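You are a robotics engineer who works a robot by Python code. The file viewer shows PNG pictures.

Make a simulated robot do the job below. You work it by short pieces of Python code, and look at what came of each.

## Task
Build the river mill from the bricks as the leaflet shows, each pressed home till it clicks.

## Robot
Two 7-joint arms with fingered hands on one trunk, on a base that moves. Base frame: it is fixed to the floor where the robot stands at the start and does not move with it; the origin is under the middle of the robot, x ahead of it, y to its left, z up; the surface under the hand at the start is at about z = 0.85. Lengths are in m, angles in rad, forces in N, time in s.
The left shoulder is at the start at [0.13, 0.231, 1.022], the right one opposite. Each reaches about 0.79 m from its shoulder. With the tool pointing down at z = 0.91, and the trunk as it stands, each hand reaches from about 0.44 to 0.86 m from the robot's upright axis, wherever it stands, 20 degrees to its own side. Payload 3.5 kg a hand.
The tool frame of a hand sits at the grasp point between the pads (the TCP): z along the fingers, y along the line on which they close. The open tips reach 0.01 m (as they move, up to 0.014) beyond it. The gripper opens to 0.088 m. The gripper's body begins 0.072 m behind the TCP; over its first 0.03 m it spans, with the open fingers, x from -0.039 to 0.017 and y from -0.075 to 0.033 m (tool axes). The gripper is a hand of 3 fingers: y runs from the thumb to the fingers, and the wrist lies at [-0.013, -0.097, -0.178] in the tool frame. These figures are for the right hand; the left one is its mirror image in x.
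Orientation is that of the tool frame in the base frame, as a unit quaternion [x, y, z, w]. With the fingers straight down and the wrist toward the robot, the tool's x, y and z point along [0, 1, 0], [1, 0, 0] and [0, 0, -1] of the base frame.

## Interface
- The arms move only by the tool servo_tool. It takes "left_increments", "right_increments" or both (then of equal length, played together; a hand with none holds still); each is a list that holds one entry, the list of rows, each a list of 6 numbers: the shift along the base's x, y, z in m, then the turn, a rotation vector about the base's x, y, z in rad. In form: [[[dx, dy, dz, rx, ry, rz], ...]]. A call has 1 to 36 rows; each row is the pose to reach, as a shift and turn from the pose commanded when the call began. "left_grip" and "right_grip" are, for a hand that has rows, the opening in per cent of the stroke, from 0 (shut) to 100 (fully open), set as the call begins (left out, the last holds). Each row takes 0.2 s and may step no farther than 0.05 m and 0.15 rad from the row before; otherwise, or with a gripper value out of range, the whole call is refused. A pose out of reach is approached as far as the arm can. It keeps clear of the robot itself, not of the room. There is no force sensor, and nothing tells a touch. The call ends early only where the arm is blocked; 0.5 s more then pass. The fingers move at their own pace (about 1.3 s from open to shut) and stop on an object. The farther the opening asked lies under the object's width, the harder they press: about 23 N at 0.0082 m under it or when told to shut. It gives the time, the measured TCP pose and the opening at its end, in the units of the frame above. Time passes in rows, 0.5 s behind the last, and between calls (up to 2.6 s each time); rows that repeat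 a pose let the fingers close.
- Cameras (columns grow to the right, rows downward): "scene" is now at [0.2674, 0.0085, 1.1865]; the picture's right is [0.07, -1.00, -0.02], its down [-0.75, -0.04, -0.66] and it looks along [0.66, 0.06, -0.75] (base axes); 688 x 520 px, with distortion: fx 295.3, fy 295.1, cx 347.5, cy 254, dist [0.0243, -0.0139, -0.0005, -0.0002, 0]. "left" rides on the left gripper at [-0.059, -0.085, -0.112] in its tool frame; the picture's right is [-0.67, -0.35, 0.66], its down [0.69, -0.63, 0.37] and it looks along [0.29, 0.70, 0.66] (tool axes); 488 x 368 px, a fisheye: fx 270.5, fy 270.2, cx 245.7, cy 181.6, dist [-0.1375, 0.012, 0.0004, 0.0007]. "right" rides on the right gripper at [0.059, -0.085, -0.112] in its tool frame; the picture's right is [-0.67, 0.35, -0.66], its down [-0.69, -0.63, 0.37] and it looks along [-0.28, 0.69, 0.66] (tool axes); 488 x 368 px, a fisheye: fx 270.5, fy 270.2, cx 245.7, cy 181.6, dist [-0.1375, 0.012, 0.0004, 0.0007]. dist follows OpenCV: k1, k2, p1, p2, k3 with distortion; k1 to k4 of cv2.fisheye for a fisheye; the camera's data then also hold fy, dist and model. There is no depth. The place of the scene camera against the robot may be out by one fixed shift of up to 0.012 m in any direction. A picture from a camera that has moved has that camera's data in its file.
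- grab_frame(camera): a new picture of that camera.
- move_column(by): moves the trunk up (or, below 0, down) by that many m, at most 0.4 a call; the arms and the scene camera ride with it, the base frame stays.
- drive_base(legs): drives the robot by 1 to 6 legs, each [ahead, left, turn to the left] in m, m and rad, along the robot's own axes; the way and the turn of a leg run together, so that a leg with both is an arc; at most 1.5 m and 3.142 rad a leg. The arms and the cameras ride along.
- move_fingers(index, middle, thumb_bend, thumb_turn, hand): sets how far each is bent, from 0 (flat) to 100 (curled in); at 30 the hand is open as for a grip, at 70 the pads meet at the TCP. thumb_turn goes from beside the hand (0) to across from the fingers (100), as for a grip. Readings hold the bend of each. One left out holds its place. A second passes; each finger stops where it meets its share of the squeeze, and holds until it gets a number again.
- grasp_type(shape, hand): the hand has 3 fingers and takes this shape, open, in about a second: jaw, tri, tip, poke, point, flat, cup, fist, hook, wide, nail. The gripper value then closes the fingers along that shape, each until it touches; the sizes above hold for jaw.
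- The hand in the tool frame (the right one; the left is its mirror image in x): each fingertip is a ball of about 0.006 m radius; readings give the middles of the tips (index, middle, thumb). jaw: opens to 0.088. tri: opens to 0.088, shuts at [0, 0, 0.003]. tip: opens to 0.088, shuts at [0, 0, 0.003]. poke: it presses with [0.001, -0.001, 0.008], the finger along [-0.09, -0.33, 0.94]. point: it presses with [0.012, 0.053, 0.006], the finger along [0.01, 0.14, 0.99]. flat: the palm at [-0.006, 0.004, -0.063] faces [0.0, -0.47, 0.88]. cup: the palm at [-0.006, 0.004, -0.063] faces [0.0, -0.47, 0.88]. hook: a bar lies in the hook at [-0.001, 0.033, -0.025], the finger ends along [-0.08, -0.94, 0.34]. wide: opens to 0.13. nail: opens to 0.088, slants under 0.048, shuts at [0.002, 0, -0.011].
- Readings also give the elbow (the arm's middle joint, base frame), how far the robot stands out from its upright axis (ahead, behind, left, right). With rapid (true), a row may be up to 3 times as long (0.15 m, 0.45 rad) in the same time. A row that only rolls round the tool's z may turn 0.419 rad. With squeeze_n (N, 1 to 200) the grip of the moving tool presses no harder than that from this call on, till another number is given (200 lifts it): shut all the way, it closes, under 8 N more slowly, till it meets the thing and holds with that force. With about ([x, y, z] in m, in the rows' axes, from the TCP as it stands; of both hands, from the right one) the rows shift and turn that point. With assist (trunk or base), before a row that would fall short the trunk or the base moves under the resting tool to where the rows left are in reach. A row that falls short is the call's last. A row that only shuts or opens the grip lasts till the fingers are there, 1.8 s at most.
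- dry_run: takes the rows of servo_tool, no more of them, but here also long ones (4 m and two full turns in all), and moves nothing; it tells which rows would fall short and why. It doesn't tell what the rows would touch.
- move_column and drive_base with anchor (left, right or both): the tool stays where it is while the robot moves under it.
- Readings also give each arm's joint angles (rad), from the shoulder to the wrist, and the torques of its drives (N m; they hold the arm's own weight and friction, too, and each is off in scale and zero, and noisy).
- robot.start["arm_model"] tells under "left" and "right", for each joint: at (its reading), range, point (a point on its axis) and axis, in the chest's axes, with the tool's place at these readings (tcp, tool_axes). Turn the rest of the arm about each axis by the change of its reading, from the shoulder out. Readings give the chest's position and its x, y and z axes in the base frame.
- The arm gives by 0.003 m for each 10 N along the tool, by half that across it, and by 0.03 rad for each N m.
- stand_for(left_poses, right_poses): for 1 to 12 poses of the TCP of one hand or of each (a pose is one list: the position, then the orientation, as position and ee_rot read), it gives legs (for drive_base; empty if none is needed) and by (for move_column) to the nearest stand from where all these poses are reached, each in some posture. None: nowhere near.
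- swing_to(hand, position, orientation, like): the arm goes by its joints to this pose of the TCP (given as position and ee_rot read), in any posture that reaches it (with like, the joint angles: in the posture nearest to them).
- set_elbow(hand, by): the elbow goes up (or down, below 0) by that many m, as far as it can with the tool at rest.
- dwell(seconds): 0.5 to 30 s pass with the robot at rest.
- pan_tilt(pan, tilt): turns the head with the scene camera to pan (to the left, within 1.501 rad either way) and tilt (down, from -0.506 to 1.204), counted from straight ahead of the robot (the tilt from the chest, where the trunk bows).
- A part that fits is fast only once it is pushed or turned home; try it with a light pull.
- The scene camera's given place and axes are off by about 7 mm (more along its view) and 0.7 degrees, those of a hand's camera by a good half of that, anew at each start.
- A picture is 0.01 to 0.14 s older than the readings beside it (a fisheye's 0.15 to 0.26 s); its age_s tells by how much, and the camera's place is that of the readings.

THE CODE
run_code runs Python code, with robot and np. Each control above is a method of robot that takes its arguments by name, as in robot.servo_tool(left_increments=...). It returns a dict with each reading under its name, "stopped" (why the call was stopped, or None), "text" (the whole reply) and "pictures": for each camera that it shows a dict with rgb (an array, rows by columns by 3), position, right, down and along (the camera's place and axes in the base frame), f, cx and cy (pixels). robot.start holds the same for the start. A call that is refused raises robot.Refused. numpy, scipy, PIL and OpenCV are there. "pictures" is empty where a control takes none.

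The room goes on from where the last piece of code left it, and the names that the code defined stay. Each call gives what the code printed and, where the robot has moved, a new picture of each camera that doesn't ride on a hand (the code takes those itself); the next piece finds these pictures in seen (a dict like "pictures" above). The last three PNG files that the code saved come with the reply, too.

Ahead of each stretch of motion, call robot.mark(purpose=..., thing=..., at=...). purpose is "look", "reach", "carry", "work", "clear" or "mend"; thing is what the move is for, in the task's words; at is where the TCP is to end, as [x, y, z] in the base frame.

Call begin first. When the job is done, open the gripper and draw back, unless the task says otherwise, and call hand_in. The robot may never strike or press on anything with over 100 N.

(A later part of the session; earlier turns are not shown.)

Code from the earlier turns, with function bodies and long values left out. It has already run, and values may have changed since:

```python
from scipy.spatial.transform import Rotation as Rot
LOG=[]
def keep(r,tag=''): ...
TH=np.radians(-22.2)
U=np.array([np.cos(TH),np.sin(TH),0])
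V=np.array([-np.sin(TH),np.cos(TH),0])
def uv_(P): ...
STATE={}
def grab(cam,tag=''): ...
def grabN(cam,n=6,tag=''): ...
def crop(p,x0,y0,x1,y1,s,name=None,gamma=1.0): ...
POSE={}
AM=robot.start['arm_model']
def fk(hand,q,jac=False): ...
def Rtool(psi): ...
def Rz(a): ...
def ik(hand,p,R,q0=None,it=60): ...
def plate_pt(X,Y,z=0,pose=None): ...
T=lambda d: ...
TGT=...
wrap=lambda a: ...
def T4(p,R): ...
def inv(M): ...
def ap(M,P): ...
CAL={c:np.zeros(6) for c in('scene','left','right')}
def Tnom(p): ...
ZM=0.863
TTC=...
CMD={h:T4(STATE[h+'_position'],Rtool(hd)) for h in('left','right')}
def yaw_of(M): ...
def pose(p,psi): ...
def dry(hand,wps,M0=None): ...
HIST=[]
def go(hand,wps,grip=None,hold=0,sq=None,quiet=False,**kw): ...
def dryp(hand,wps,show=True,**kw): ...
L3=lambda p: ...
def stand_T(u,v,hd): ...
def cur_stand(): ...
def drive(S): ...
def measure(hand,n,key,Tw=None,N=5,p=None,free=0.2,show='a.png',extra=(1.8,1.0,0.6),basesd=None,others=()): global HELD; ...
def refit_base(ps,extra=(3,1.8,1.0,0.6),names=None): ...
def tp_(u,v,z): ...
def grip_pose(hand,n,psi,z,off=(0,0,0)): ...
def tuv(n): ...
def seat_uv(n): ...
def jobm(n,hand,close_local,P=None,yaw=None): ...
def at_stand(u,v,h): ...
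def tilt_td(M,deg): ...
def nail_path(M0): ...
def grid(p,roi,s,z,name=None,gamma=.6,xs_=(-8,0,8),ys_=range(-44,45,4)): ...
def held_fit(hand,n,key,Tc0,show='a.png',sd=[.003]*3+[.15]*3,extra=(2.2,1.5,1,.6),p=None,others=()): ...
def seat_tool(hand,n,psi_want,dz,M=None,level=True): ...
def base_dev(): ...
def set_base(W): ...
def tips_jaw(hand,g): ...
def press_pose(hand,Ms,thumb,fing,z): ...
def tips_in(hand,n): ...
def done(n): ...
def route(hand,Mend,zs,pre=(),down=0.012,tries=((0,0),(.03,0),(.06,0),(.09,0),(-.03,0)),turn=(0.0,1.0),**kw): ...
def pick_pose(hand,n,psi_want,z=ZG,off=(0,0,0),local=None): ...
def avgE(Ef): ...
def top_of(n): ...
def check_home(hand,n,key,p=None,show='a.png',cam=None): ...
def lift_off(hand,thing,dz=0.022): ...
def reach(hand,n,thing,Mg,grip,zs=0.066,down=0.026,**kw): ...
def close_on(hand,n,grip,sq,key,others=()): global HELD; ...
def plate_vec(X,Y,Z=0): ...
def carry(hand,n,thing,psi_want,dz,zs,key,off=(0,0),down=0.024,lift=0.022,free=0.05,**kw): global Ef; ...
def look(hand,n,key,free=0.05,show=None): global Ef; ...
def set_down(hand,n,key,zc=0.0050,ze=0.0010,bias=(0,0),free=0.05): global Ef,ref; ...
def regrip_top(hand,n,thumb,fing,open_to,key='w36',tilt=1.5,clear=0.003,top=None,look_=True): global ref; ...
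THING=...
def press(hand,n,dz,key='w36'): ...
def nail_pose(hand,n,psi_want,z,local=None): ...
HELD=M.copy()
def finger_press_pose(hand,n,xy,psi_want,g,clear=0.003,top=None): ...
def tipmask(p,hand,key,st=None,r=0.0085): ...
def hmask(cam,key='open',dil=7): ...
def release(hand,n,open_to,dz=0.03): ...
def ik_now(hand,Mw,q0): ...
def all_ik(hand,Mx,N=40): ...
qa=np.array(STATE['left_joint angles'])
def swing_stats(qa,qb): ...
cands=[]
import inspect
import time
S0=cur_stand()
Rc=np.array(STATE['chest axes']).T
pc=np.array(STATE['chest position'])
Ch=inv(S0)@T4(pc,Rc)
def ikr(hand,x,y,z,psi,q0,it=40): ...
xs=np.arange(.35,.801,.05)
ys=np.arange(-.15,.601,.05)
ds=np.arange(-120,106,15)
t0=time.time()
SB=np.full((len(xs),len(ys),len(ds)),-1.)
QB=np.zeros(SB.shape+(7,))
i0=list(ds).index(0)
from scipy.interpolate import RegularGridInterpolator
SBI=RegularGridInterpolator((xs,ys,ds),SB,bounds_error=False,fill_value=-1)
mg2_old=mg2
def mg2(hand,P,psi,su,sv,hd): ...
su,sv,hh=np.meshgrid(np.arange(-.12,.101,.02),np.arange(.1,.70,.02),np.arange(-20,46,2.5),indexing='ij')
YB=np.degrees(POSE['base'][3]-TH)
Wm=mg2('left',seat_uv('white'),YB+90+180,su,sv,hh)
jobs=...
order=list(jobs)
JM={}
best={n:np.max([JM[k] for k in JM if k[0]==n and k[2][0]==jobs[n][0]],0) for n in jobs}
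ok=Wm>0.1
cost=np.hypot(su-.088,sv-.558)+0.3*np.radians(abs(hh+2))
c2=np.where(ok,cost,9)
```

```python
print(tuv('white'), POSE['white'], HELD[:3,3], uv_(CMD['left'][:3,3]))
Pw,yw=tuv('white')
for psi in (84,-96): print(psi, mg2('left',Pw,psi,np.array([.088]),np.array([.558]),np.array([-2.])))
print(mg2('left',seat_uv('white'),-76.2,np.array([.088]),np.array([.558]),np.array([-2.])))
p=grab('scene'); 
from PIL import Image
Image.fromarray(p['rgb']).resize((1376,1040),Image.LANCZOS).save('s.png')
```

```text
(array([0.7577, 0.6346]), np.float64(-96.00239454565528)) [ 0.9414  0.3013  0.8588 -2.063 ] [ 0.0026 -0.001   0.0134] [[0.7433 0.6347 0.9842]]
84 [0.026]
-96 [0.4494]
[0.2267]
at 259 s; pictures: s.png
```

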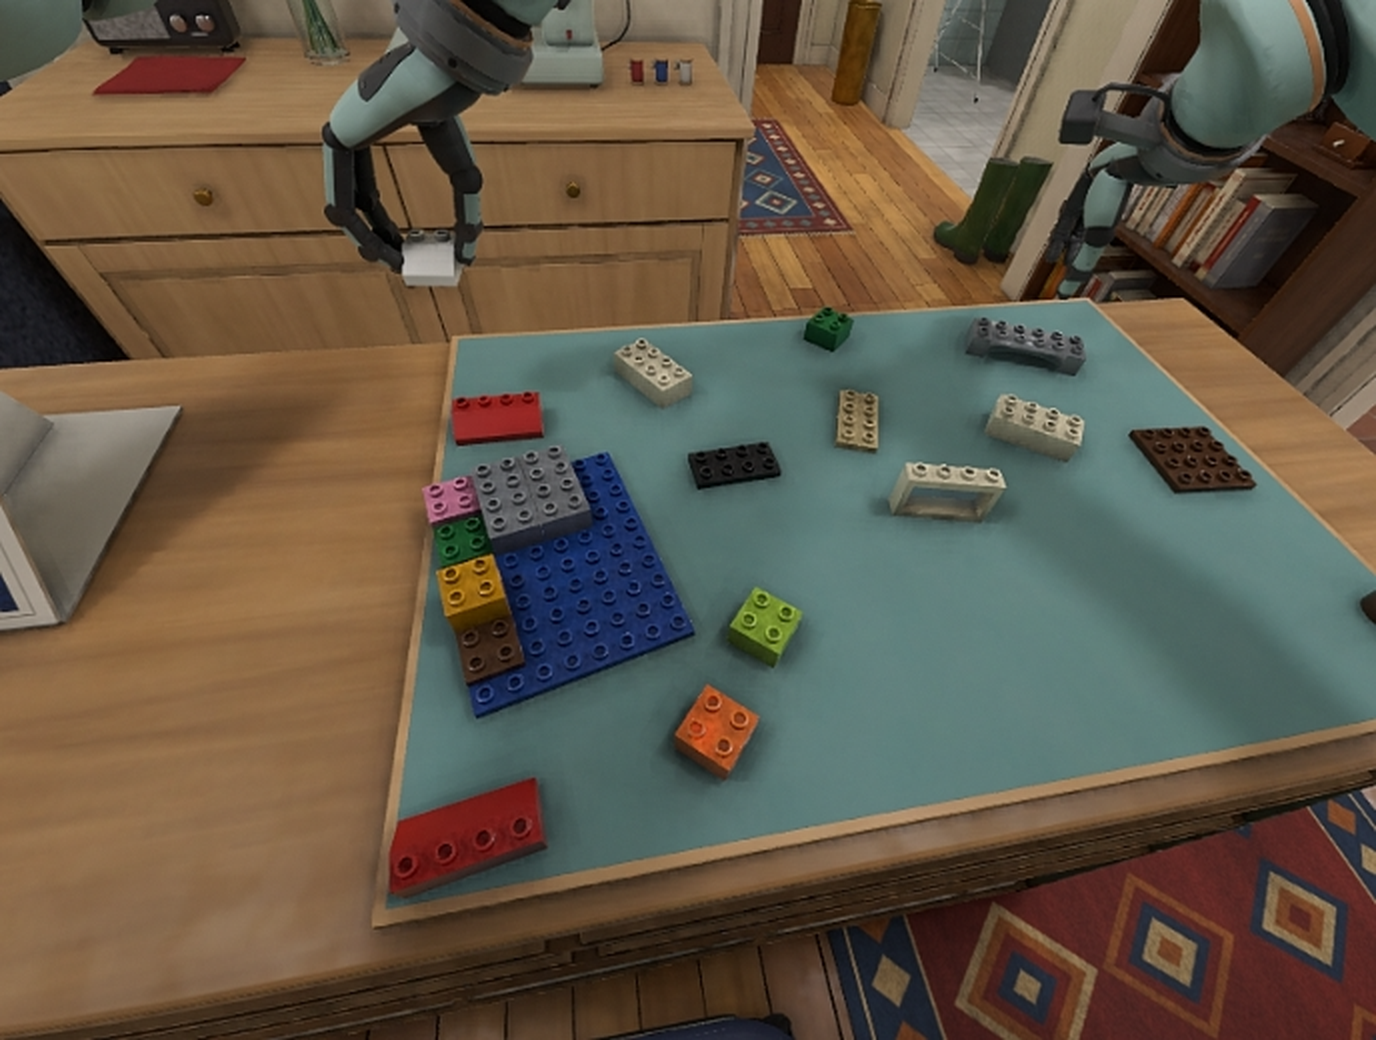

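```python
def arm_pts(hand,q):
    Rc=np.array(STATE['chest axes']).T; pc=np.array(STATE['chest position']); p,R,J,P=fk(hand,q,True); return uv_(np.vstack([P,p])@Rc.T+pc)
def follow(hand,Ms,q=None,show=True):
    q=np.array(STATE[hand+'_joint angles']) if q is None else q
    for M in Ms:
        q,e,mg_,el=ik_now(hand,M,q); A=arm_pts(hand,q)
        if show: print('psi %4.0f'%np.degrees(wrap(yaw_of(M)-TH)),'e %.4f mg %.2f'%(e,mg_),q.round(2),'elbow',A[3].round(2),'j5',A[4].round(2),'j6',A[5].round(2),'j7',A[6].round(2))
    return q
pw=POSE['white'][:3]+[0,0,0.05]
q=follow('left',[pose(pw,T(a)) for a in (84,60,30,0,-30,-60,-80,-96)])
ps=plate_pt(8,1); ps[2]=ZM+0.03
q=follow('left',[pose(pw+(ps-pw)*f,T(-96+20*f)) for f in (.3,.6,1)],q)
```

```text
psi   84 e 0.0000 mg 0.06 [ 2.28  0.35 -2.04  0.73  2.65 -2.22  2.95] elbow [0.5  0.71 1.11] j5 [0.59 0.66 1.12] j6 [0.73 0.54 1.09] j7 [0.74 0.57 1.04]
psi   60 e 0.0000 mg 0.36 [ 2.3   0.55 -1.91  1.12  2.26 -1.95  2.64] elbow [0.5  0.76 1.14] j5 [0.58 0.7  1.13] j6 [0.7  0.56 1.09] j7 [0.71 0.59 1.04]
psi   30 e 0.0000 mg 0.76 [ 2.13  0.77 -1.58  1.41  1.84 -1.82  2.24] elbow [0.51 0.84 1.11] j5 [0.58 0.77 1.11] j6 [0.67 0.6  1.09] j7 [0.7  0.61 1.04]
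psi    0 e 0.0000 mg 0.97 [ 1.93  0.91 -1.3   1.54  1.63 -1.59  1.63] elbow [0.51 0.89 1.07] j5 [0.57 0.82 1.08] j6 [0.66 0.65 1.09] j7 [0.69 0.65 1.04]
psi  -30 e 0.0000 mg 1.01 [ 1.76  0.94 -1.07  1.5   1.71 -1.39  0.89] elbow [0.5  0.91 1.03] j5 [0.57 0.85 1.05] j6 [0.68 0.69 1.09] j7 [0.71 0.68 1.04]
psi  -60 e 0.0000 mg 0.91 [ 1.6   0.79 -0.7   1.29  1.95 -1.61  0.22] elbow [0.51 0.89 0.98] j5 [0.59 0.85 1.01] j6 [0.72 0.72 1.09] j7 [0.74 0.7  1.04]
psi  -80 e 0.0000 mg 0.78 [ 1.59  0.63 -0.48  1.06  2.08 -1.93 -0.09] elbow [0.52 0.85 0.97] j5 [0.61 0.82 1.  ] j6 [0.75 0.73 1.09] j7 [0.76 0.7  1.04]
psi  -96 e 0.0000 mg 0.65 [ 1.68  0.54 -0.42  0.81  2.22 -2.16 -0.32] elbow [0.53 0.82 0.99] j5 [0.62 0.8  1.01] j6 [0.78 0.73 1.09] j7 [0.78 0.7  1.04]
psi  -90 e 0.0000 mg 0.61 [ 1.49  0.77 -0.56  1.43  2.26 -1.9  -0.03] elbow [0.5  0.89 0.95] j5 [0.58 0.85 0.99] j6 [0.7  0.72 1.08] j7 [0.7  0.69 1.04]
psi  -84 e 0.0000 mg 0.67 [ 1.41  0.94 -0.63  1.84  2.17 -1.66  0.2 ] elbow [0.48 0.94 0.96] j5 [0.54 0.88 0.99] j6 [0.61 0.72 1.07] j7 [0.62 0.69 1.03]
psi  -76 e 0.0000 mg 0.22 [ 1.42  1.11 -0.72  2.29  1.99 -1.46  0.61] elbow [0.46 0.98 0.98] j5 [0.49 0.9  1.01] j6 [0.5  0.71 1.07] j7 [0.51 0.68 1.02]
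at 259 s; pictures: none, as the robot has not moved
```

```python
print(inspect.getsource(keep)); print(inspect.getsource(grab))
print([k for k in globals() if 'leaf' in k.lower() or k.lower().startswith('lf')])
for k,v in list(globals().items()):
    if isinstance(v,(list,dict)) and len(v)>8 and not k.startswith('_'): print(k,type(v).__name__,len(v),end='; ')
r=dry('left',[pose(CMD['left'][:3,3],T(a)) for a in (40,0,-40,-80,-95)]); print(r)
```

```text
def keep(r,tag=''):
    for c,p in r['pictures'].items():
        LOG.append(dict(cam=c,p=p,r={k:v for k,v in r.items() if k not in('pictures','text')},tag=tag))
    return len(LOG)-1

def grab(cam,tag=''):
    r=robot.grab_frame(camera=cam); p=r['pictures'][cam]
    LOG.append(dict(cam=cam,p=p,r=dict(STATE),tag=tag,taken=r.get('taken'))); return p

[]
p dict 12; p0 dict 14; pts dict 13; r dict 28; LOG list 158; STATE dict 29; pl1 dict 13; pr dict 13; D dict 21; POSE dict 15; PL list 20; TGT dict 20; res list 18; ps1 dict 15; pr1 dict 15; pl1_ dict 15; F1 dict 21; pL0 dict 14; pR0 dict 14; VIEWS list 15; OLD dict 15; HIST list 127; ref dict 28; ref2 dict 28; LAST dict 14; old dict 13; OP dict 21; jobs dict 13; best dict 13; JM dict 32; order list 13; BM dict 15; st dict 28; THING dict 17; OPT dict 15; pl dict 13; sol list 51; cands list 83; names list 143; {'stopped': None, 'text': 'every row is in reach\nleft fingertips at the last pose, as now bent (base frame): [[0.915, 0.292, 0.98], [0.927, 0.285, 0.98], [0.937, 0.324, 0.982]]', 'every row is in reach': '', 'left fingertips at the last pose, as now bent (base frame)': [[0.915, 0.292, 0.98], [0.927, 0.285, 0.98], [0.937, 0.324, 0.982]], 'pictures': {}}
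at 259 s; pictures: scene
```

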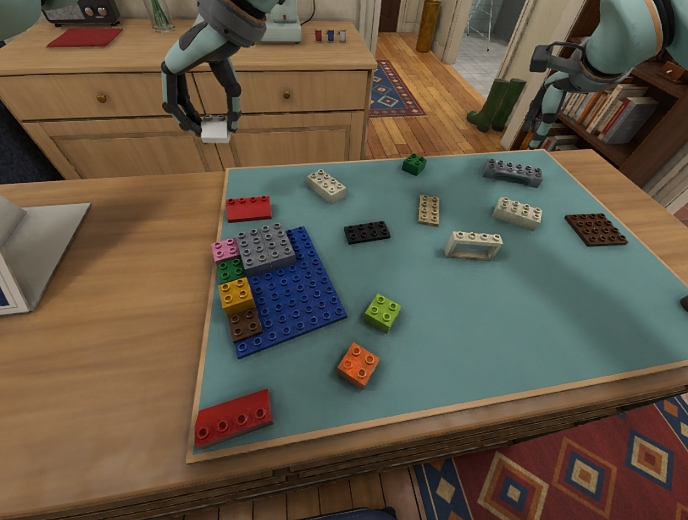

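```python
ii=[i for i,l in enumerate(LOG) if l['cam']=='scene']
seen_={}
for i in ii:
    p=LOG[i]['p']; key=tuple(np.round(np.r_[p['position'],p['along']],1))
    if key not in seen_: seen_[key]=i
print(seen_)
ims=[LOG[i]['p']['rgb'] for i in seen_.values()][:6]
while len(ims)%2: ims.append(ims[0]*0)
Image.fromarray(np.vstack([np.hstack(ims[i:i+2]) for i in range(0,len(ims),2)])).save('a.png')
```

```text
{(np.float64(0.3), np.float64(0.0), np.float64(1.2), np.float64(0.7), np.float64(0.1), np.float64(-0.7)): 0, (np.float64(0.2), np.float64(0.1), np.float64(1.2), np.float64(0.5), np.float64(0.7), np.float64(-0.4)): 3, (np.float64(0.7), np.float64(0.8), np.float64(1.2), np.float64(0.8), np.float64(-0.3), np.float64(-0.6)): 4, (np.float64(0.5), np.float64(0.3), np.float64(1.2), np.float64(0.5), np.float64(-0.3), np.float64(-0.8)): 6, (np.float64(0.5), np.float64(0.4), np.float64(1.2), np.float64(0.5), np.float64(-0.3), np.float64(-0.8)): 36, (np.float64(0.5), np.float64(0.4), np.float64(1.2), np.float64(0.5), np.float64(-0.4), np.float64(-0.8)): 155}
at 259 s; pictures: a.png
```

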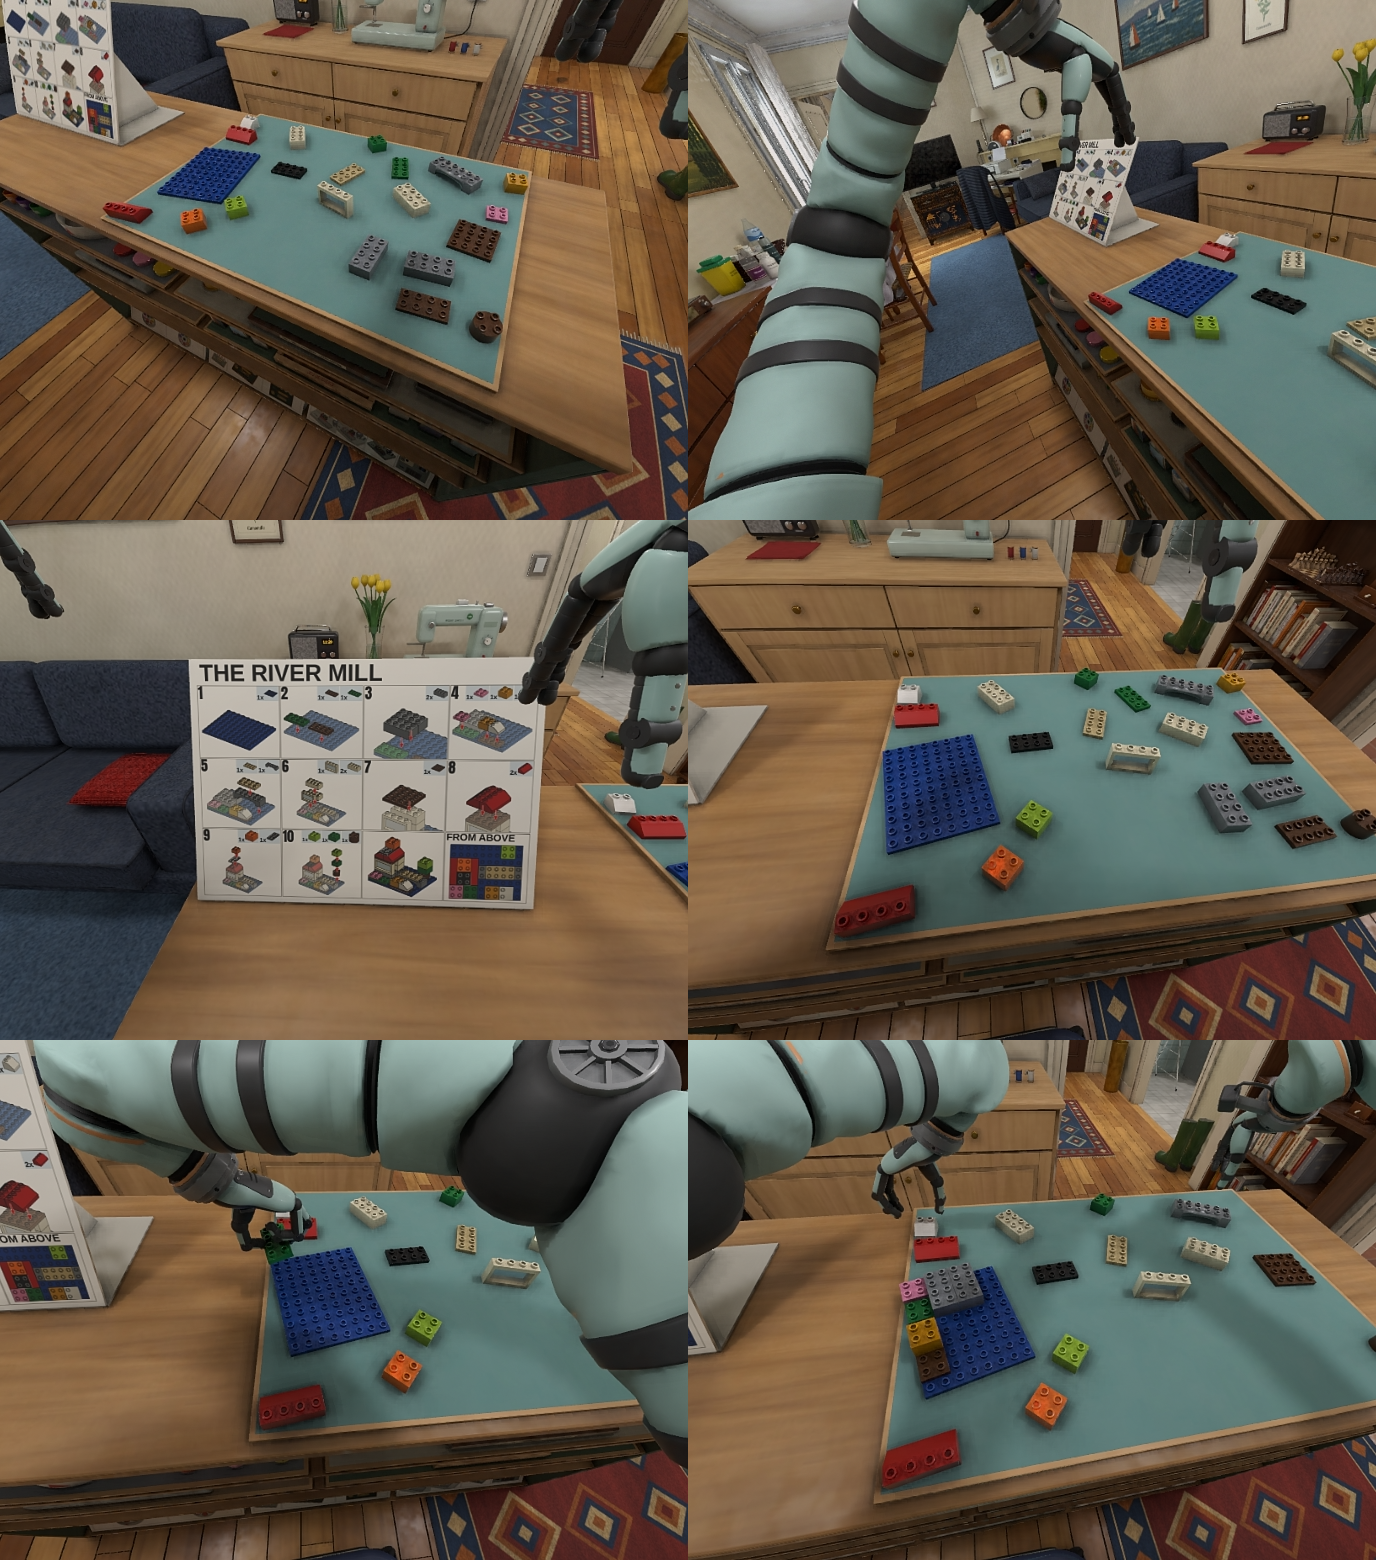

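```python
xs=np.arange(.35,.801,.05); ys=np.arange(-.30,.601,.05); ds=np.arange(-135,121,15)
t0=time.time(); SB=np.full((len(xs),len(ys),len(ds)),-1.); PB=np.zeros(SB.shape+(3,3))
i0=list(ds).index(0)
for i,x in enumerate(xs):
    for j,y in enumerate(ys):
        q,e,mg_,el=ikr('left',x,y,0.90,0,np.array(AM['left']['at']),50); qs=q
        for rng_ in (range(i0,len(ds)),range(i0-1,-1,-1)):
            q=qs
            for k in rng_:
                q,e,mg_,el=ikr('left',x,y,0.90,ds[k],q,24); P=fk('left',q,True)[3]; PB[i,j,k]=ap(Ch,P[3:6])
                SB[i,j,k]=mg_ if e<2e-3 else -min(1,e*10)
print(time.time()-t0)
SBI=RegularGridInterpolator((xs,ys,ds),SB,bounds_error=False,fill_value=-1); PBI=RegularGridInterpolator((xs,ys,ds),PB.reshape(SB.shape+(9,)),bounds_error=False,fill_value=0)
def mg2(hand,P,psi,su,sv,hd):
    if hand=='right': return mg2_old(hand,P,psi,su,sv,hd)
    h=np.radians(hd); c,s=np.cos(h),np.sin(h); du=P[0]-su; dv=P[1]-sv; x=c*du+s*dv; y=-s*du+c*dv; d=(psi-hd+180)%360-180; X=np.stack([x,y,d+0*x],-1)
    m=SBI(X); A=PBI(X); cl=np.full(m.shape,9.)
    for a,b in ((0,1),(1,2)):
        for f in (0,.33,.66,1):
            px=A[...,3*a]*(1-f)+A[...,3*b]*f; py=A[...,3*a+1]*(1-f)+A[...,3*b+1]*f; u=su+c*px-s*py; v=sv+s*px+c*py
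            cl=np.minimum(cl,np.hypot(np.maximum(0,.59-u),np.maximum(0,.875-v)))
    return np.minimum(m,(cl-0.11)*6)
su,sv,hh=np.meshgrid(np.arange(-.12,.101,.02),np.arange(0.0,.66,.02),np.arange(-20,41,2.5),indexing='ij')
Wm=mg2('left',seat_uv('white'),YB+90+180,su,sv,hh); JM={}
for n in jobs:
    for hand in ('left','right'):
        for c in jobs[n]: JM[(n,hand,(c,))]=jobm(n,hand,c)
best={n:np.max([JM[k] for k in JM if k[0]==n and k[2][0]==jobs[n][0]],0) for n in jobs}
seq=['W']+order; best['W']=Wm
for a in range(0,8):
    for b in range(a+1,len(seq)+1):
        s=np.min([best[n] for n in seq[a:b]],0); ix=np.unravel_index(s.argmax(),s.shape)
        if s.max()>0.05 and (b==len(seq) or a<2): print(seq[a],'..',seq[b-1],round(s.max(),2),su[ix].round(2),sv[ix].round(2),hh[ix])
```

```text
74.92868757247925
W .. W 0.62 -0.04 0.0 15.0
W .. arch 0.36 0.0 0.0 10.0
W .. tan 0.36 0.0 0.0 10.0
W .. creamB 0.32 0.02 0.0 12.5
W .. creamA 0.12 0.1 0.0 2.5
arch .. arch 0.4 0.0 0.42 27.5
arch .. tan 0.4 0.06 0.56 7.5
arch .. creamB 0.4 0.08 0.62 2.5
arch .. creamA 0.39 0.08 0.62 2.5
arch .. window 0.38 0.08 0.6 2.5
arch .. brown44 0.34 0.06 0.62 2.5
arch .. redF 0.3 0.1 0.28 7.5
arch .. redN 0.14 0.06 0.6 7.5
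arch .. black 0.14 0.06 0.6 7.5
arch .. orange 0.14 0.06 0.6 7.5
arch .. round 0.1 0.06 0.3 2.5
arch .. green22 0.1 0.06 0.3 2.5
arch .. lime 0.1 0.06 0.3 2.5
tan .. lime 0.13 0.04 0.34 -2.5
creamB .. lime 0.14 0.08 0.08 7.5
creamA .. lime 0.14 0.08 0.08 7.5
window .. lime 0.17 0.0 0.1 -5.0
brown44 .. lime 0.26 0.06 0.04 7.5
redF .. lime 0.26 0.06 0.04 7.5
at 259 s; pictures: none, as the robot has not moved
```

```python
for s in ((.06,.6,7.5),(.08,.6,5),(.06,.3,2.5),(.04,.34,-2.5),(.08,.08,7.5)):
    print(s); at_stand(*s)
cost=np.hypot(su-.088,sv-.558)+0.2*np.radians(abs(hh+2))
for thr in (.1,.15,.2):
    c2=np.where(Wm>thr,cost,9)
    for i in np.argsort(c2.ravel())[:3]:
        ix=np.unravel_index(i,su.shape); print(thr,su[ix].round(2),sv[ix].round(2),hh[ix],Wm[ix].round(2))
print([(h,sum(1 for x in HIST if x[0]==h)) for h in ('left','right')], CAL)
```

```text
(0.06, 0.6, 7.5)
  arch [('right', 90, 0.36)]
  tan [('right', 90, 0.4)]
  creamB [('right', 90, 0.39)]
  creamA [('right', 90, 0.39)]
  window [('right', 0, 0.4), ('right', 90, 0.15)]
  brown44 [('right', 0, 0.29)]
  redF [('right', 0, 0.14)]
  redN [('right', 0, 0.27)]
  black [('left', 90, 0.18), ('right', 90, 0.35)]
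  orange [('left', 0, 0.18)]
  round []
  green22 [('right', 0, 0.03)]
  lime [('left', 0, 0.22)]
(0.08, 0.6, 5)
  arch [('right', 90, 0.39)]
  tan [('right', 90, 0.4)]
  creamB [('right', 90, 0.39)]
  creamA [('right', 90, 0.39), ('right', 0, 0.05)]
  window [('right', 0, 0.38), ('right', 90, 0.1)]
  brown44 [('right', 0, 0.28)]
  redF [('right', 0, 0.09)]
  redN []
  black [('left', 90, 0.07), ('right', 90, 0.32)]
  orange [('left', 0, 0.03)]
  round []
  green22 [('right', 0, 0.01)]
  lime [('left', 0, 0.08)]
(0.06, 0.3, 2.5)
  arch [('left', 90, 0.13)]
  tan [('left', 90, 0.34)]
  creamB [('left', 90, 0.35), ('left', 0, 0.18)]
  creamA [('left', 90, 0.35), ('left', 0, 0.46)]
  window [('left', 0, 0.45), ('left', 90, 0.23)]
  brown44 [('left', 0, 0.37), ('right', 0, 0.07)]
  redF [('left', 0, 0.23)]
  redN [('left', 0, 0.1)]
  black [('left', 90, 0.46), ('right', 90, 0.07)]
  orange [('right', 0, 0.16)]
  round [('left', 0, 0.11)]
  green22 [('left', 0, 0.11)]
  lime [('left', 0, 0.11), ('right', 0, 0.4)]
(0.04, 0.34, -2.5)
  arch []
  tan [('left', 90, 0.38)]
  creamB [('left', 90, 0.28), ('left', 0, 0.06)]
  creamA [('left', 90, 0.28), ('left', 0, 0.46)]
  window [('left', 0, 0.43), ('left', 90, 0.19)]
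  brown44 [('left', 0, 0.25), ('right', 0, 0.06)]
  redF [('left', 0, 0.27)]
  redN [('left', 0, 0.13)]
  black [('left', 90, 0.45), ('right', 90, 0.06)]
  orange [('right', 0, 0.14)]
  round [('left', 0, 0.13), ('right', 0, 0.06)]
  green22 [('left', 0, 0.13)]
  lime [('left', 0, 0.13), ('right', 0, 0.4)]
(0.08, 0.08, 7.5)
  arch []
  tan []
  creamB [('left', 90, 0.17), ('left', 0, 0.29)]
  creamA [('left', 90, 0.17), ('left', 0, 0.79)]
  window [('left', 0, 0.18), ('left', 90, 0.22)]
  brown44 [('left', 0, 0.66)]
  redF [('left', 0, 0.14)]
  redN [('left', 0, 0.15)]
  black [('left', 90, 0.64)]
  orange [('left', 0, 0.27)]
  round [('left', 0, 0.34)]
  green22 [('left', 0, 0.35)]
  lime [('left', 0, 0.35)]
0.1 -0.12 0.28 7.5 0.1
0.1 -0.12 0.26 5.0 0.1
0.1 -0.1 0.26 10.0 0.1
0.15 -0.12 0.28 15.0 0.17
0.15 -0.12 0.24 7.5 0.16
0.15 -0.1 0.26 17.5 0.17
0.2 -0.12 0.22 10.0 0.21
0.2 -0.1 0.22 15.0 0.2
0.2 -0.12 0.2 7.5 0.22
[('left', 4), ('right', 123)] {'scene': array([ 0.0018,  0.0096, -0.0037, -0.0046,  0.0024,  0.0025]), 'left': array([ 0.003 ,  0.0019, -0.0005, -0.0037,  0.0059, -0.0033]), 'right': array([ 0.0031,  0.0001,  0.0032, -0.0019, -0.0003,  0.0016])}
at 259 s; pictures: none, as the robot has not moved
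```

```python
def dry_seq(hand,S,Ms,n=10):
    Mv=cur_stand()@inv(S); wp=[Mv@M for M in Ms]; return dryp(hand,wp,show=False)[:200]
Ms=seat_tool('left','white',103,0.0); print(uv_(Ms[:3,3]),np.degrees(yaw_of(Ms)-TH))
up=lambda M,z:T4(M[:3,3]+[0,0,z],M[:3,:3])
for s in ((-.12,.28,7.5),(-.12,.28,15),(-.1,.26,17.5),(-.1,.22,15),(-.1,.34,22),(-.1,.4,28),(-.08,.42,35),(-.05,.15,15)):
    print('left',s,dry_seq('left',stand_T(*s),[up(Ms,.06),up(Ms,-.008)]))
Mr=pose(Ms[:3,3],T(YB+90))
for s in ((.06,.6,7.5),(.08,.62,7.5),(.08,.62,10),(.1,.64,10),(.08,.66,10),(.06,.62,15)):
    Mg=pose(POSE['white'][:3]+[0,0,.0155],T(-96))
    print('right',s,dry_seq('right',stand_T(*s),[up(Mg,.06),Mg,up(Mg,.06),up(Mr,.06),up(Mr,-.008)]))
```

```text
[[0.5162 0.6139 0.8851]] 105.55256034921676
left (-0.12, 0.28, 7.5) every row is in reach
left (-0.12, 0.28, 15) every row is in reach
left (-0.1, 0.26, 17.5) every row is in reach
left (-0.1, 0.22, 15) every row is in reach
left (-0.1, 0.34, 22) left hand would fall short: row 3, 4, 5, 6, 7, 8 (row 3: the arm would meet the robot's body; short by 0.021 m and 0.017 rad; no clear posture reaches the last pose from here; it does with the base 0.
left (-0.1, 0.4, 28) left hand would fall short: row 3, 4, 5, 6, 7, 8, 9, 10 (row 3: the arm would meet the robot's body; short by 0.021 m and 0.017 rad; no clear posture reaches the last pose from here; it does with the 
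left (-0.08, 0.42, 35) left hand would fall short: row 3, 4, 5, 6, 7, 8, 9, 10, 11, 12 (row 3: the arm would meet the robot's body; short by 0.01 m and 0.0 rad; no clear posture reaches the last pose from here; it does with
left (-0.05, 0.15, 15) every row is in reach
right (0.06, 0.6, 7.5) right hand would fall short: row 9, 10, 11, 12, 13, 14, 15, 16, 17, 18, 19, 20, 21, 22, 23, 24 (row 9: the arm would meet the other arm; short by 0.005 m and 0.017 rad; another posture of the arm reac
right (0.08, 0.62, 7.5) right hand would fall short: row 10, 11, 12, 13, 14, 15, 16, 17, 18, 19, 20, 21, 22, 23, 24 (row 10: the arm would meet the other arm; short by 0.025 m and 0.105 rad; another posture of the arm reache
right (0.08, 0.62, 10) right hand would fall short: row 11, 12, 13, 14, 15, 16, 17, 18, 19, 20, 21, 22, 23, 24 (row 11: the arm would meet the other arm; short by 0.024 m and 0.122 rad; another posture of the arm reaches th
right (0.1, 0.64, 10) right hand would fall short: row 11, 12, 13, 14, 15, 16, 17, 18, 19, 20, 21, 22, 23, 24 (row 11: the arm would meet the other arm; short by 0.013 m and 0.07 rad; another posture of the arm reaches the
right (0.08, 0.66, 10) right hand would fall short: row 12, 14, 15, 16, 17, 18, 19, 20, 21, 22, 23, 24 (row 12: the arm would meet the other arm; short by 0.011 m and 0.07 rad; another posture of the arm reaches the last po
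right (0.06, 0.62, 15) right hand would fall short: row 13, 15, 17, 18, 19, 20, 21, 22, 23, 24, 25 (row 13: the arm is stretched; short by 0.005 m and 0.035 rad; another posture of the arm reaches the last pose; with assist
at 259 s; pictures: scene
```

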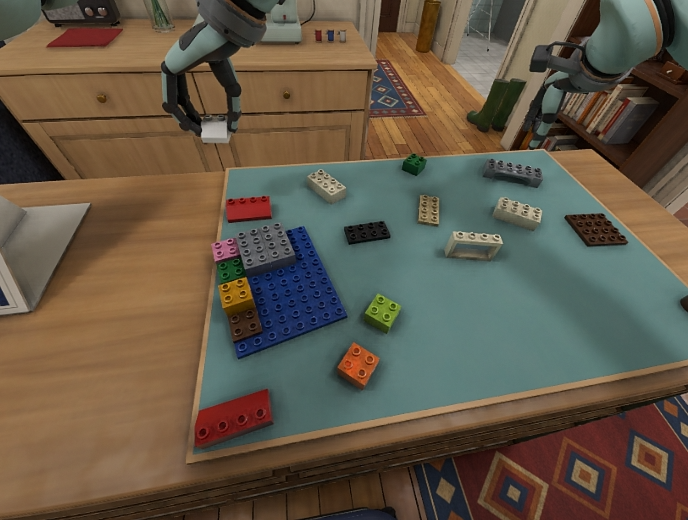

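```python
def tw(M,d,a): return T4(M[:3,3]+d[0]*U+d[1]*V+[0,0,d[2]],Rz(np.radians(a))@M[:3,:3])
res=[]
for u in (-.14,-.12,-.10,-.08):
    for h in (5,10,15,20):
        okv=None
        for v in np.arange(.40,.17,-.02):
            t=dry_seq('left',stand_T(u,v,h),[up(Ms,.07),up(Ms,-.010),tw(Ms,(0,0,0),3),tw(Ms,(.012,.012,0),3),tw(Ms,(-.012,-.012,0),3),tw(Ms,(-.012,.012,0),3),tw(Ms,(.012,-.012,0),3)])
            if 'every' in t: okv=v; break
        print(u,h,okv if okv is None else round(okv,2),end=' | ')
    print()
```

```text
-0.14 5 0.36 | -0.14 10 None | -0.14 15 None | -0.14 20 None | 
-0.12 5 0.36 | -0.12 10 0.36 | -0.12 15 None | -0.12 20 None | 
-0.1 5 0.34 | -0.1 10 0.34 | -0.1 15 0.34 | -0.1 20 None | 
-0.08 5 0.34 | -0.08 10 0.34 | -0.08 15 0.34 | -0.08 20 0.32 |
at 259 s; pictures: scene
```

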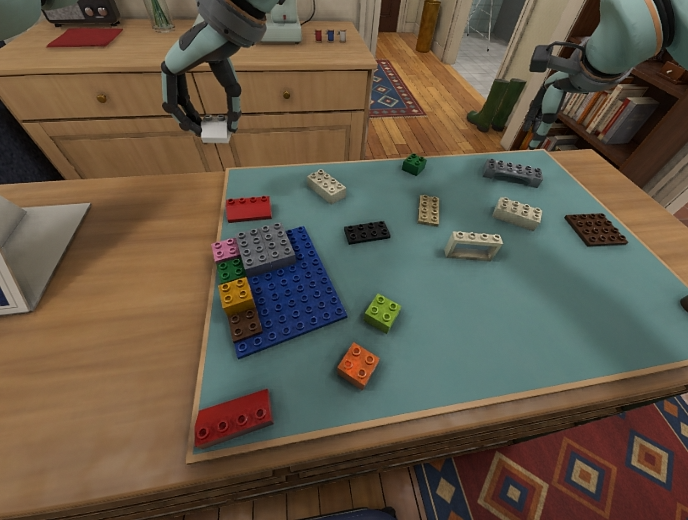

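```python
def okW(u,v,h):
    return dry_seq('left',stand_T(u,v,h),[up(Ms,.07),up(Ms,-.010),tw(Ms,(0,0,0),3),tw(Ms,(.012,.012,0),3),tw(Ms,(-.012,-.012,0),3),tw(Ms,(-.012,.012,0),3),tw(Ms,(.012,-.012,0),3)])
for u in (-.10,-.06,-.02,.02):
    for h in (-5,0,7.5,15):
        print(u,h,''.join('+' if 'every' in okW(u,v,h) else '.' for v in np.arange(.42,.17,-.03)),end=' | ')
    print()
print(np.arange(.42,.17,-.03))
print(okW(-.1,.40,5)); print(okW(-.02,.33,5))
```

```text
-0.1 -5 .....++++ | -0.1 0 ...++++++ | -0.1 7.5 ...++++++ | -0.1 15 ...++++++ | 
-0.06 -5 ........+ | -0.06 0 ......+++ | -0.06 7.5 ...++++++ | -0.06 15 ...++++++ | 
-0.02 -5 ......... | -0.02 0 ......... | -0.02 7.5 .....++++ | -0.02 15 ...++++++ | 
0.02 -5 ......... | 0.02 0 ......... | 0.02 7.5 ........+ | 0.02 15 ...++++++ | 
[0.42 0.39 0.36 0.33 0.3  0.27 0.24 0.21 0.18]
left hand would fall short: row 2, 3, 4, 5, 6, 7, 8, 9 (row 2: joint 5, 7 at its end (1 is at the shoulder); short by 0.009 m and 0.052 rad; another posture of the arm reaches the last pose; with assi
left hand would fall short: row 7, 8, 9, 10, 11 (row 7: joint 3, 7 at its end (1 is at the shoulder); short by 0.031 m and 0.017 rad; another posture of the arm reaches the last pose; with assist the
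at 259 s; pictures: scene
```

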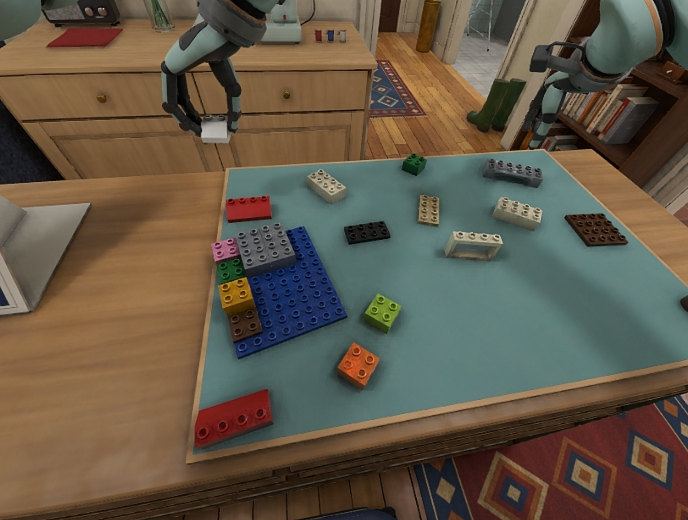

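```python
print(okW(-.08,.26,15), mg2('left',seat_uv('white'),105.5,np.array([-.08]),np.array([.26]),np.array([15.])))
robot.mark(purpose='carry',thing=THING['white'],at=L3(Ms[:3,3]))
drive(stand_T(-.08,.26,15))
print(uv_(CMD['left'][:3,3]),uv_(CMD['right'][:3,3]),STATE['left_joint angles'],STATE['left_finger_gap'])
```

```text
every row is in reach [0.0821]
drive [-0.201 -0.278  0.297] None [-0.075   0.2555] 15.61 [array([ 4.4,  3.3,  0.4, -0. , -0.1,  0. ]), array([ 3.9,  3.5,  2. ,  0.2, -0. , -0. ])]
[[0.5266 0.5272 0.9842]] [[0.6754 0.067  0.9438]] [2.405, 0.358, -2.014, 0.709, 2.82, -2.454, 3.053] 0.0267
at 261 s; pictures: scene
```

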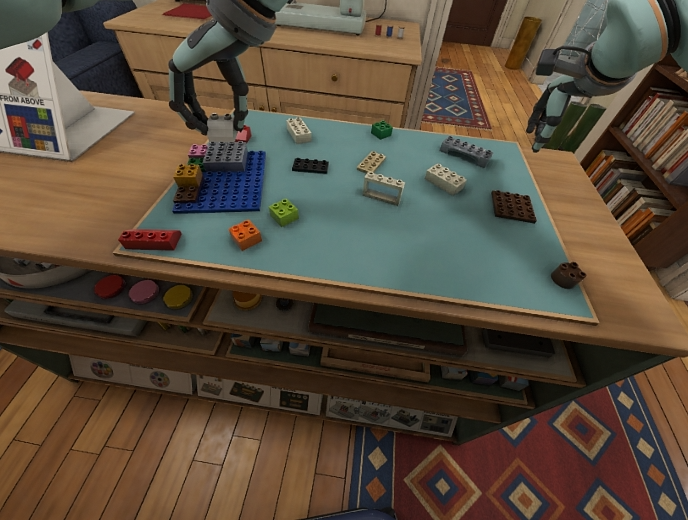

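```python
p=grabN('left',4,'after drive'); Tt=Tnom(p)@inv(TTC['left']); print((Tt[:3,3]-CMD['left'][:3,3])*1e3, (Tt[:3,3]-STATE['left_position'])*1e3)
ps=grabN('scene',4); Pb,f=refit_base(ps); print(Pb-POSE['base'])
crop(p,0,0,488,368,3,'a.png',.6)
```

```text
[3.4297 3.7095 0.5896] [-0.9717  0.3907  0.2021]
base moved [-0.69 -0.88 -0.42  0.04  0.03 -0.01] expl 0.94
[ 0.0008  0.0008  0.     -0.0002]
at 261 s; pictures: a.png
```

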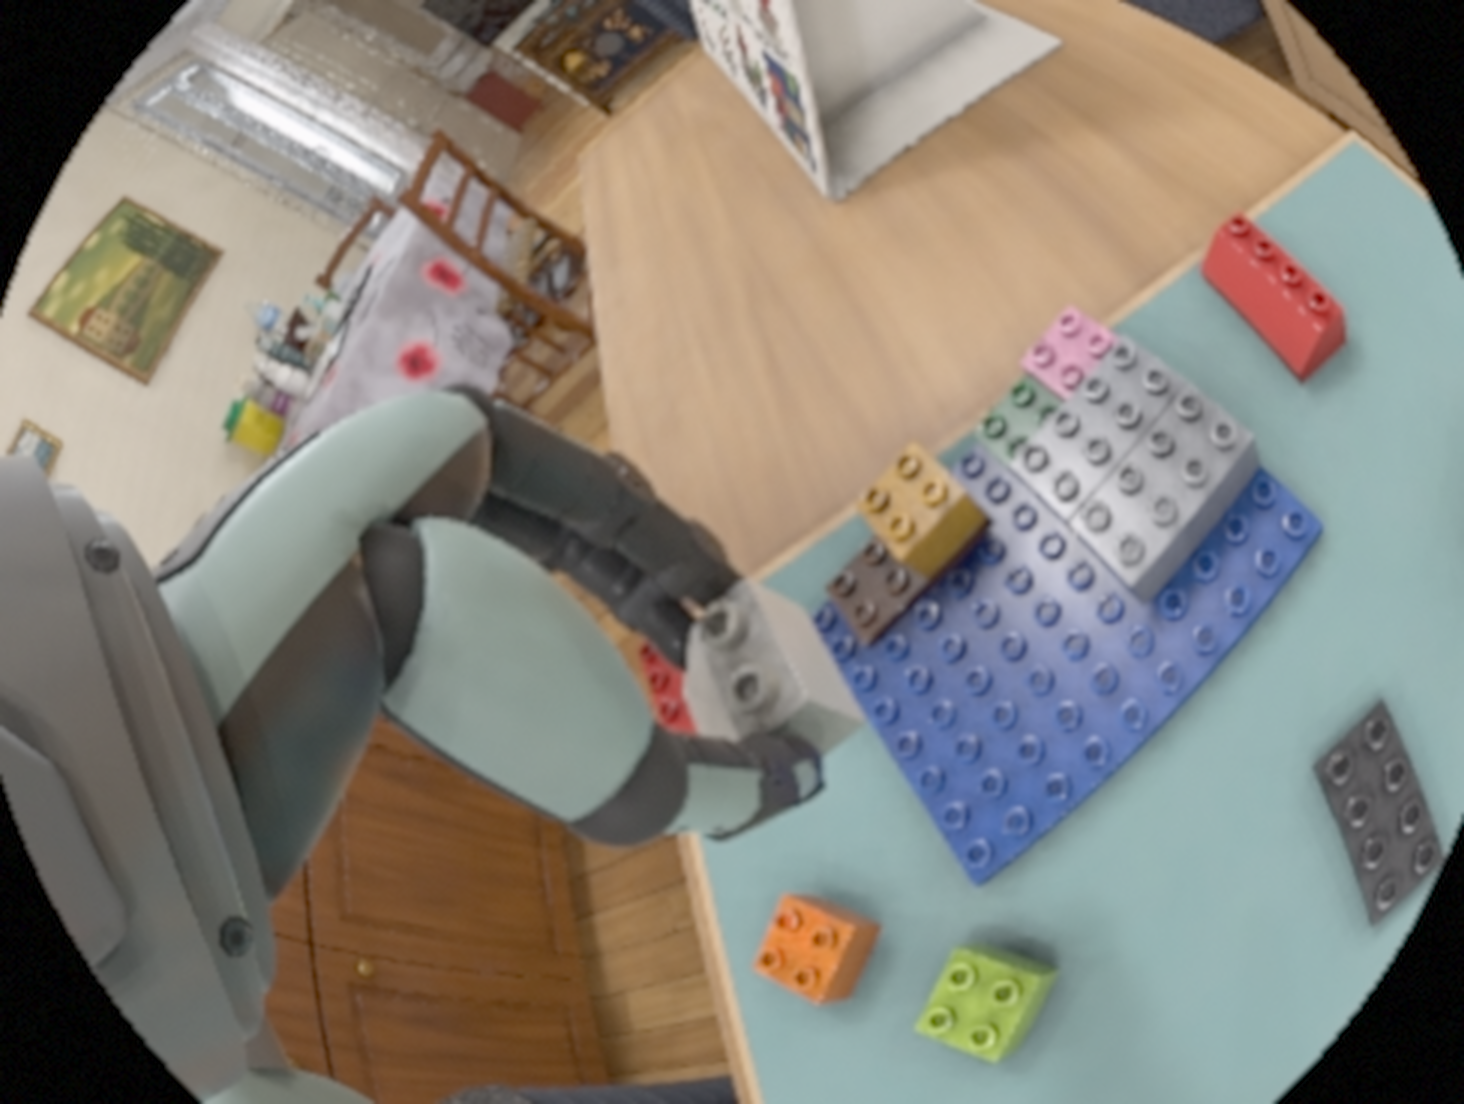

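```python
def resync(hand):
    p=robot.grab_frame(camera=hand)['pictures'][hand]; Tt=Tnom(p)@inv(TTC[hand]); d=Tt[:3,3]-CMD[hand][:3,3]; print('resync',hand,(d*1e3).round(1),np.degrees(wrap(yaw_of(Tt)-yaw_of(CMD[hand]))).round(2))
    CMD[hand]=pose(CMD[hand][:3,3]+[d[0],d[1],0],yaw_of(Tt))
resync('left'); resync('right')
measure('left','white','w36',p=p,free=0.05); base_dev()
Mh=seat_tool('left','white',103,0.009); Mh[:3,3]+=plate_vec(0.0035,0)
robot.mark(purpose='carry',thing=THING['white'],at=L3(seat_tool('left','white',103,0)[:3,3]))
a=CMD['left']; rv=Rot.from_matrix(Mh[:3,:3]@a[:3,:3].T).as_rotvec(); print(np.degrees(rv))
wp=[T4(Mh[:3,3]*.8+a[:3,3]*.2,Rot.from_rotvec(rv*.8).as_matrix()@a[:3,:3]),up(Mh,.024),Mh]; wp[0][2,3]=ZM+.088
t=dryp('left',wp,endv=0.0006,blend=0.006)
if 'every' in t:
    go('left',wp,endv=0.0006,blend=0.006); look('left','white','w36',show='b.png'); print(STATE['left_joint angles'])
```

```text
resync left [3.4 3.7 0.6] 0.04
resync right [5.  3.5 2.7] 0.02
white vs seat dXYZ [ 9.75 82.24 98.81] rot [ 0.63  0.77 -3.56] expl 0.92 sd mm [[0.03, 0.06, 0.09], [0.41, 0.21, 0.53]] | base shift [ 0.2 -2.3 -3.4  0.  -0.   0.2]
   in tool [ 4.47  1.34 17.68] tilt [0.6 0.6]
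base off: mm [ 0.  -2.5 -3.4] deg [ 0.01 -0.03  0.19]
[0.     0.     3.3637]
7 rows: every row is in reach
t263.6 left cmd [0.708  0.3713 0.8983] psi 105.1 err [ 2.4  -1.81  0.49 -0.36 -0.21 -0.08] gap 0.0267 elbow z 1.1302
white vs seat dXYZ [-0.26  2.75 13.51] rot [ 1.14  0.18 -0.96] expl 0.92 sd mm [[0.01, 0.01, 0.03], [0.29, 0.23, 0.38]] | base shift [ 0.7 -0.2 -2.8  0.1  0.1  0. ]
   in tool [ 3.49  0.05 15.93] tilt [-0.   1.1]
   scene dXYZ [-1.48  3.71 12.62] rot [ 0.72 -0.77  0.4 ] expl 0.93 chi 10.3 => fused [-0.44  3.24 13.67] +- [0.22 0.25 0.3 ]
[2.276, 0.581, -2.011, 1.016, 2.534, -2.173, 3.037]
at 264 s; pictures: scene, a.png, b.png
```

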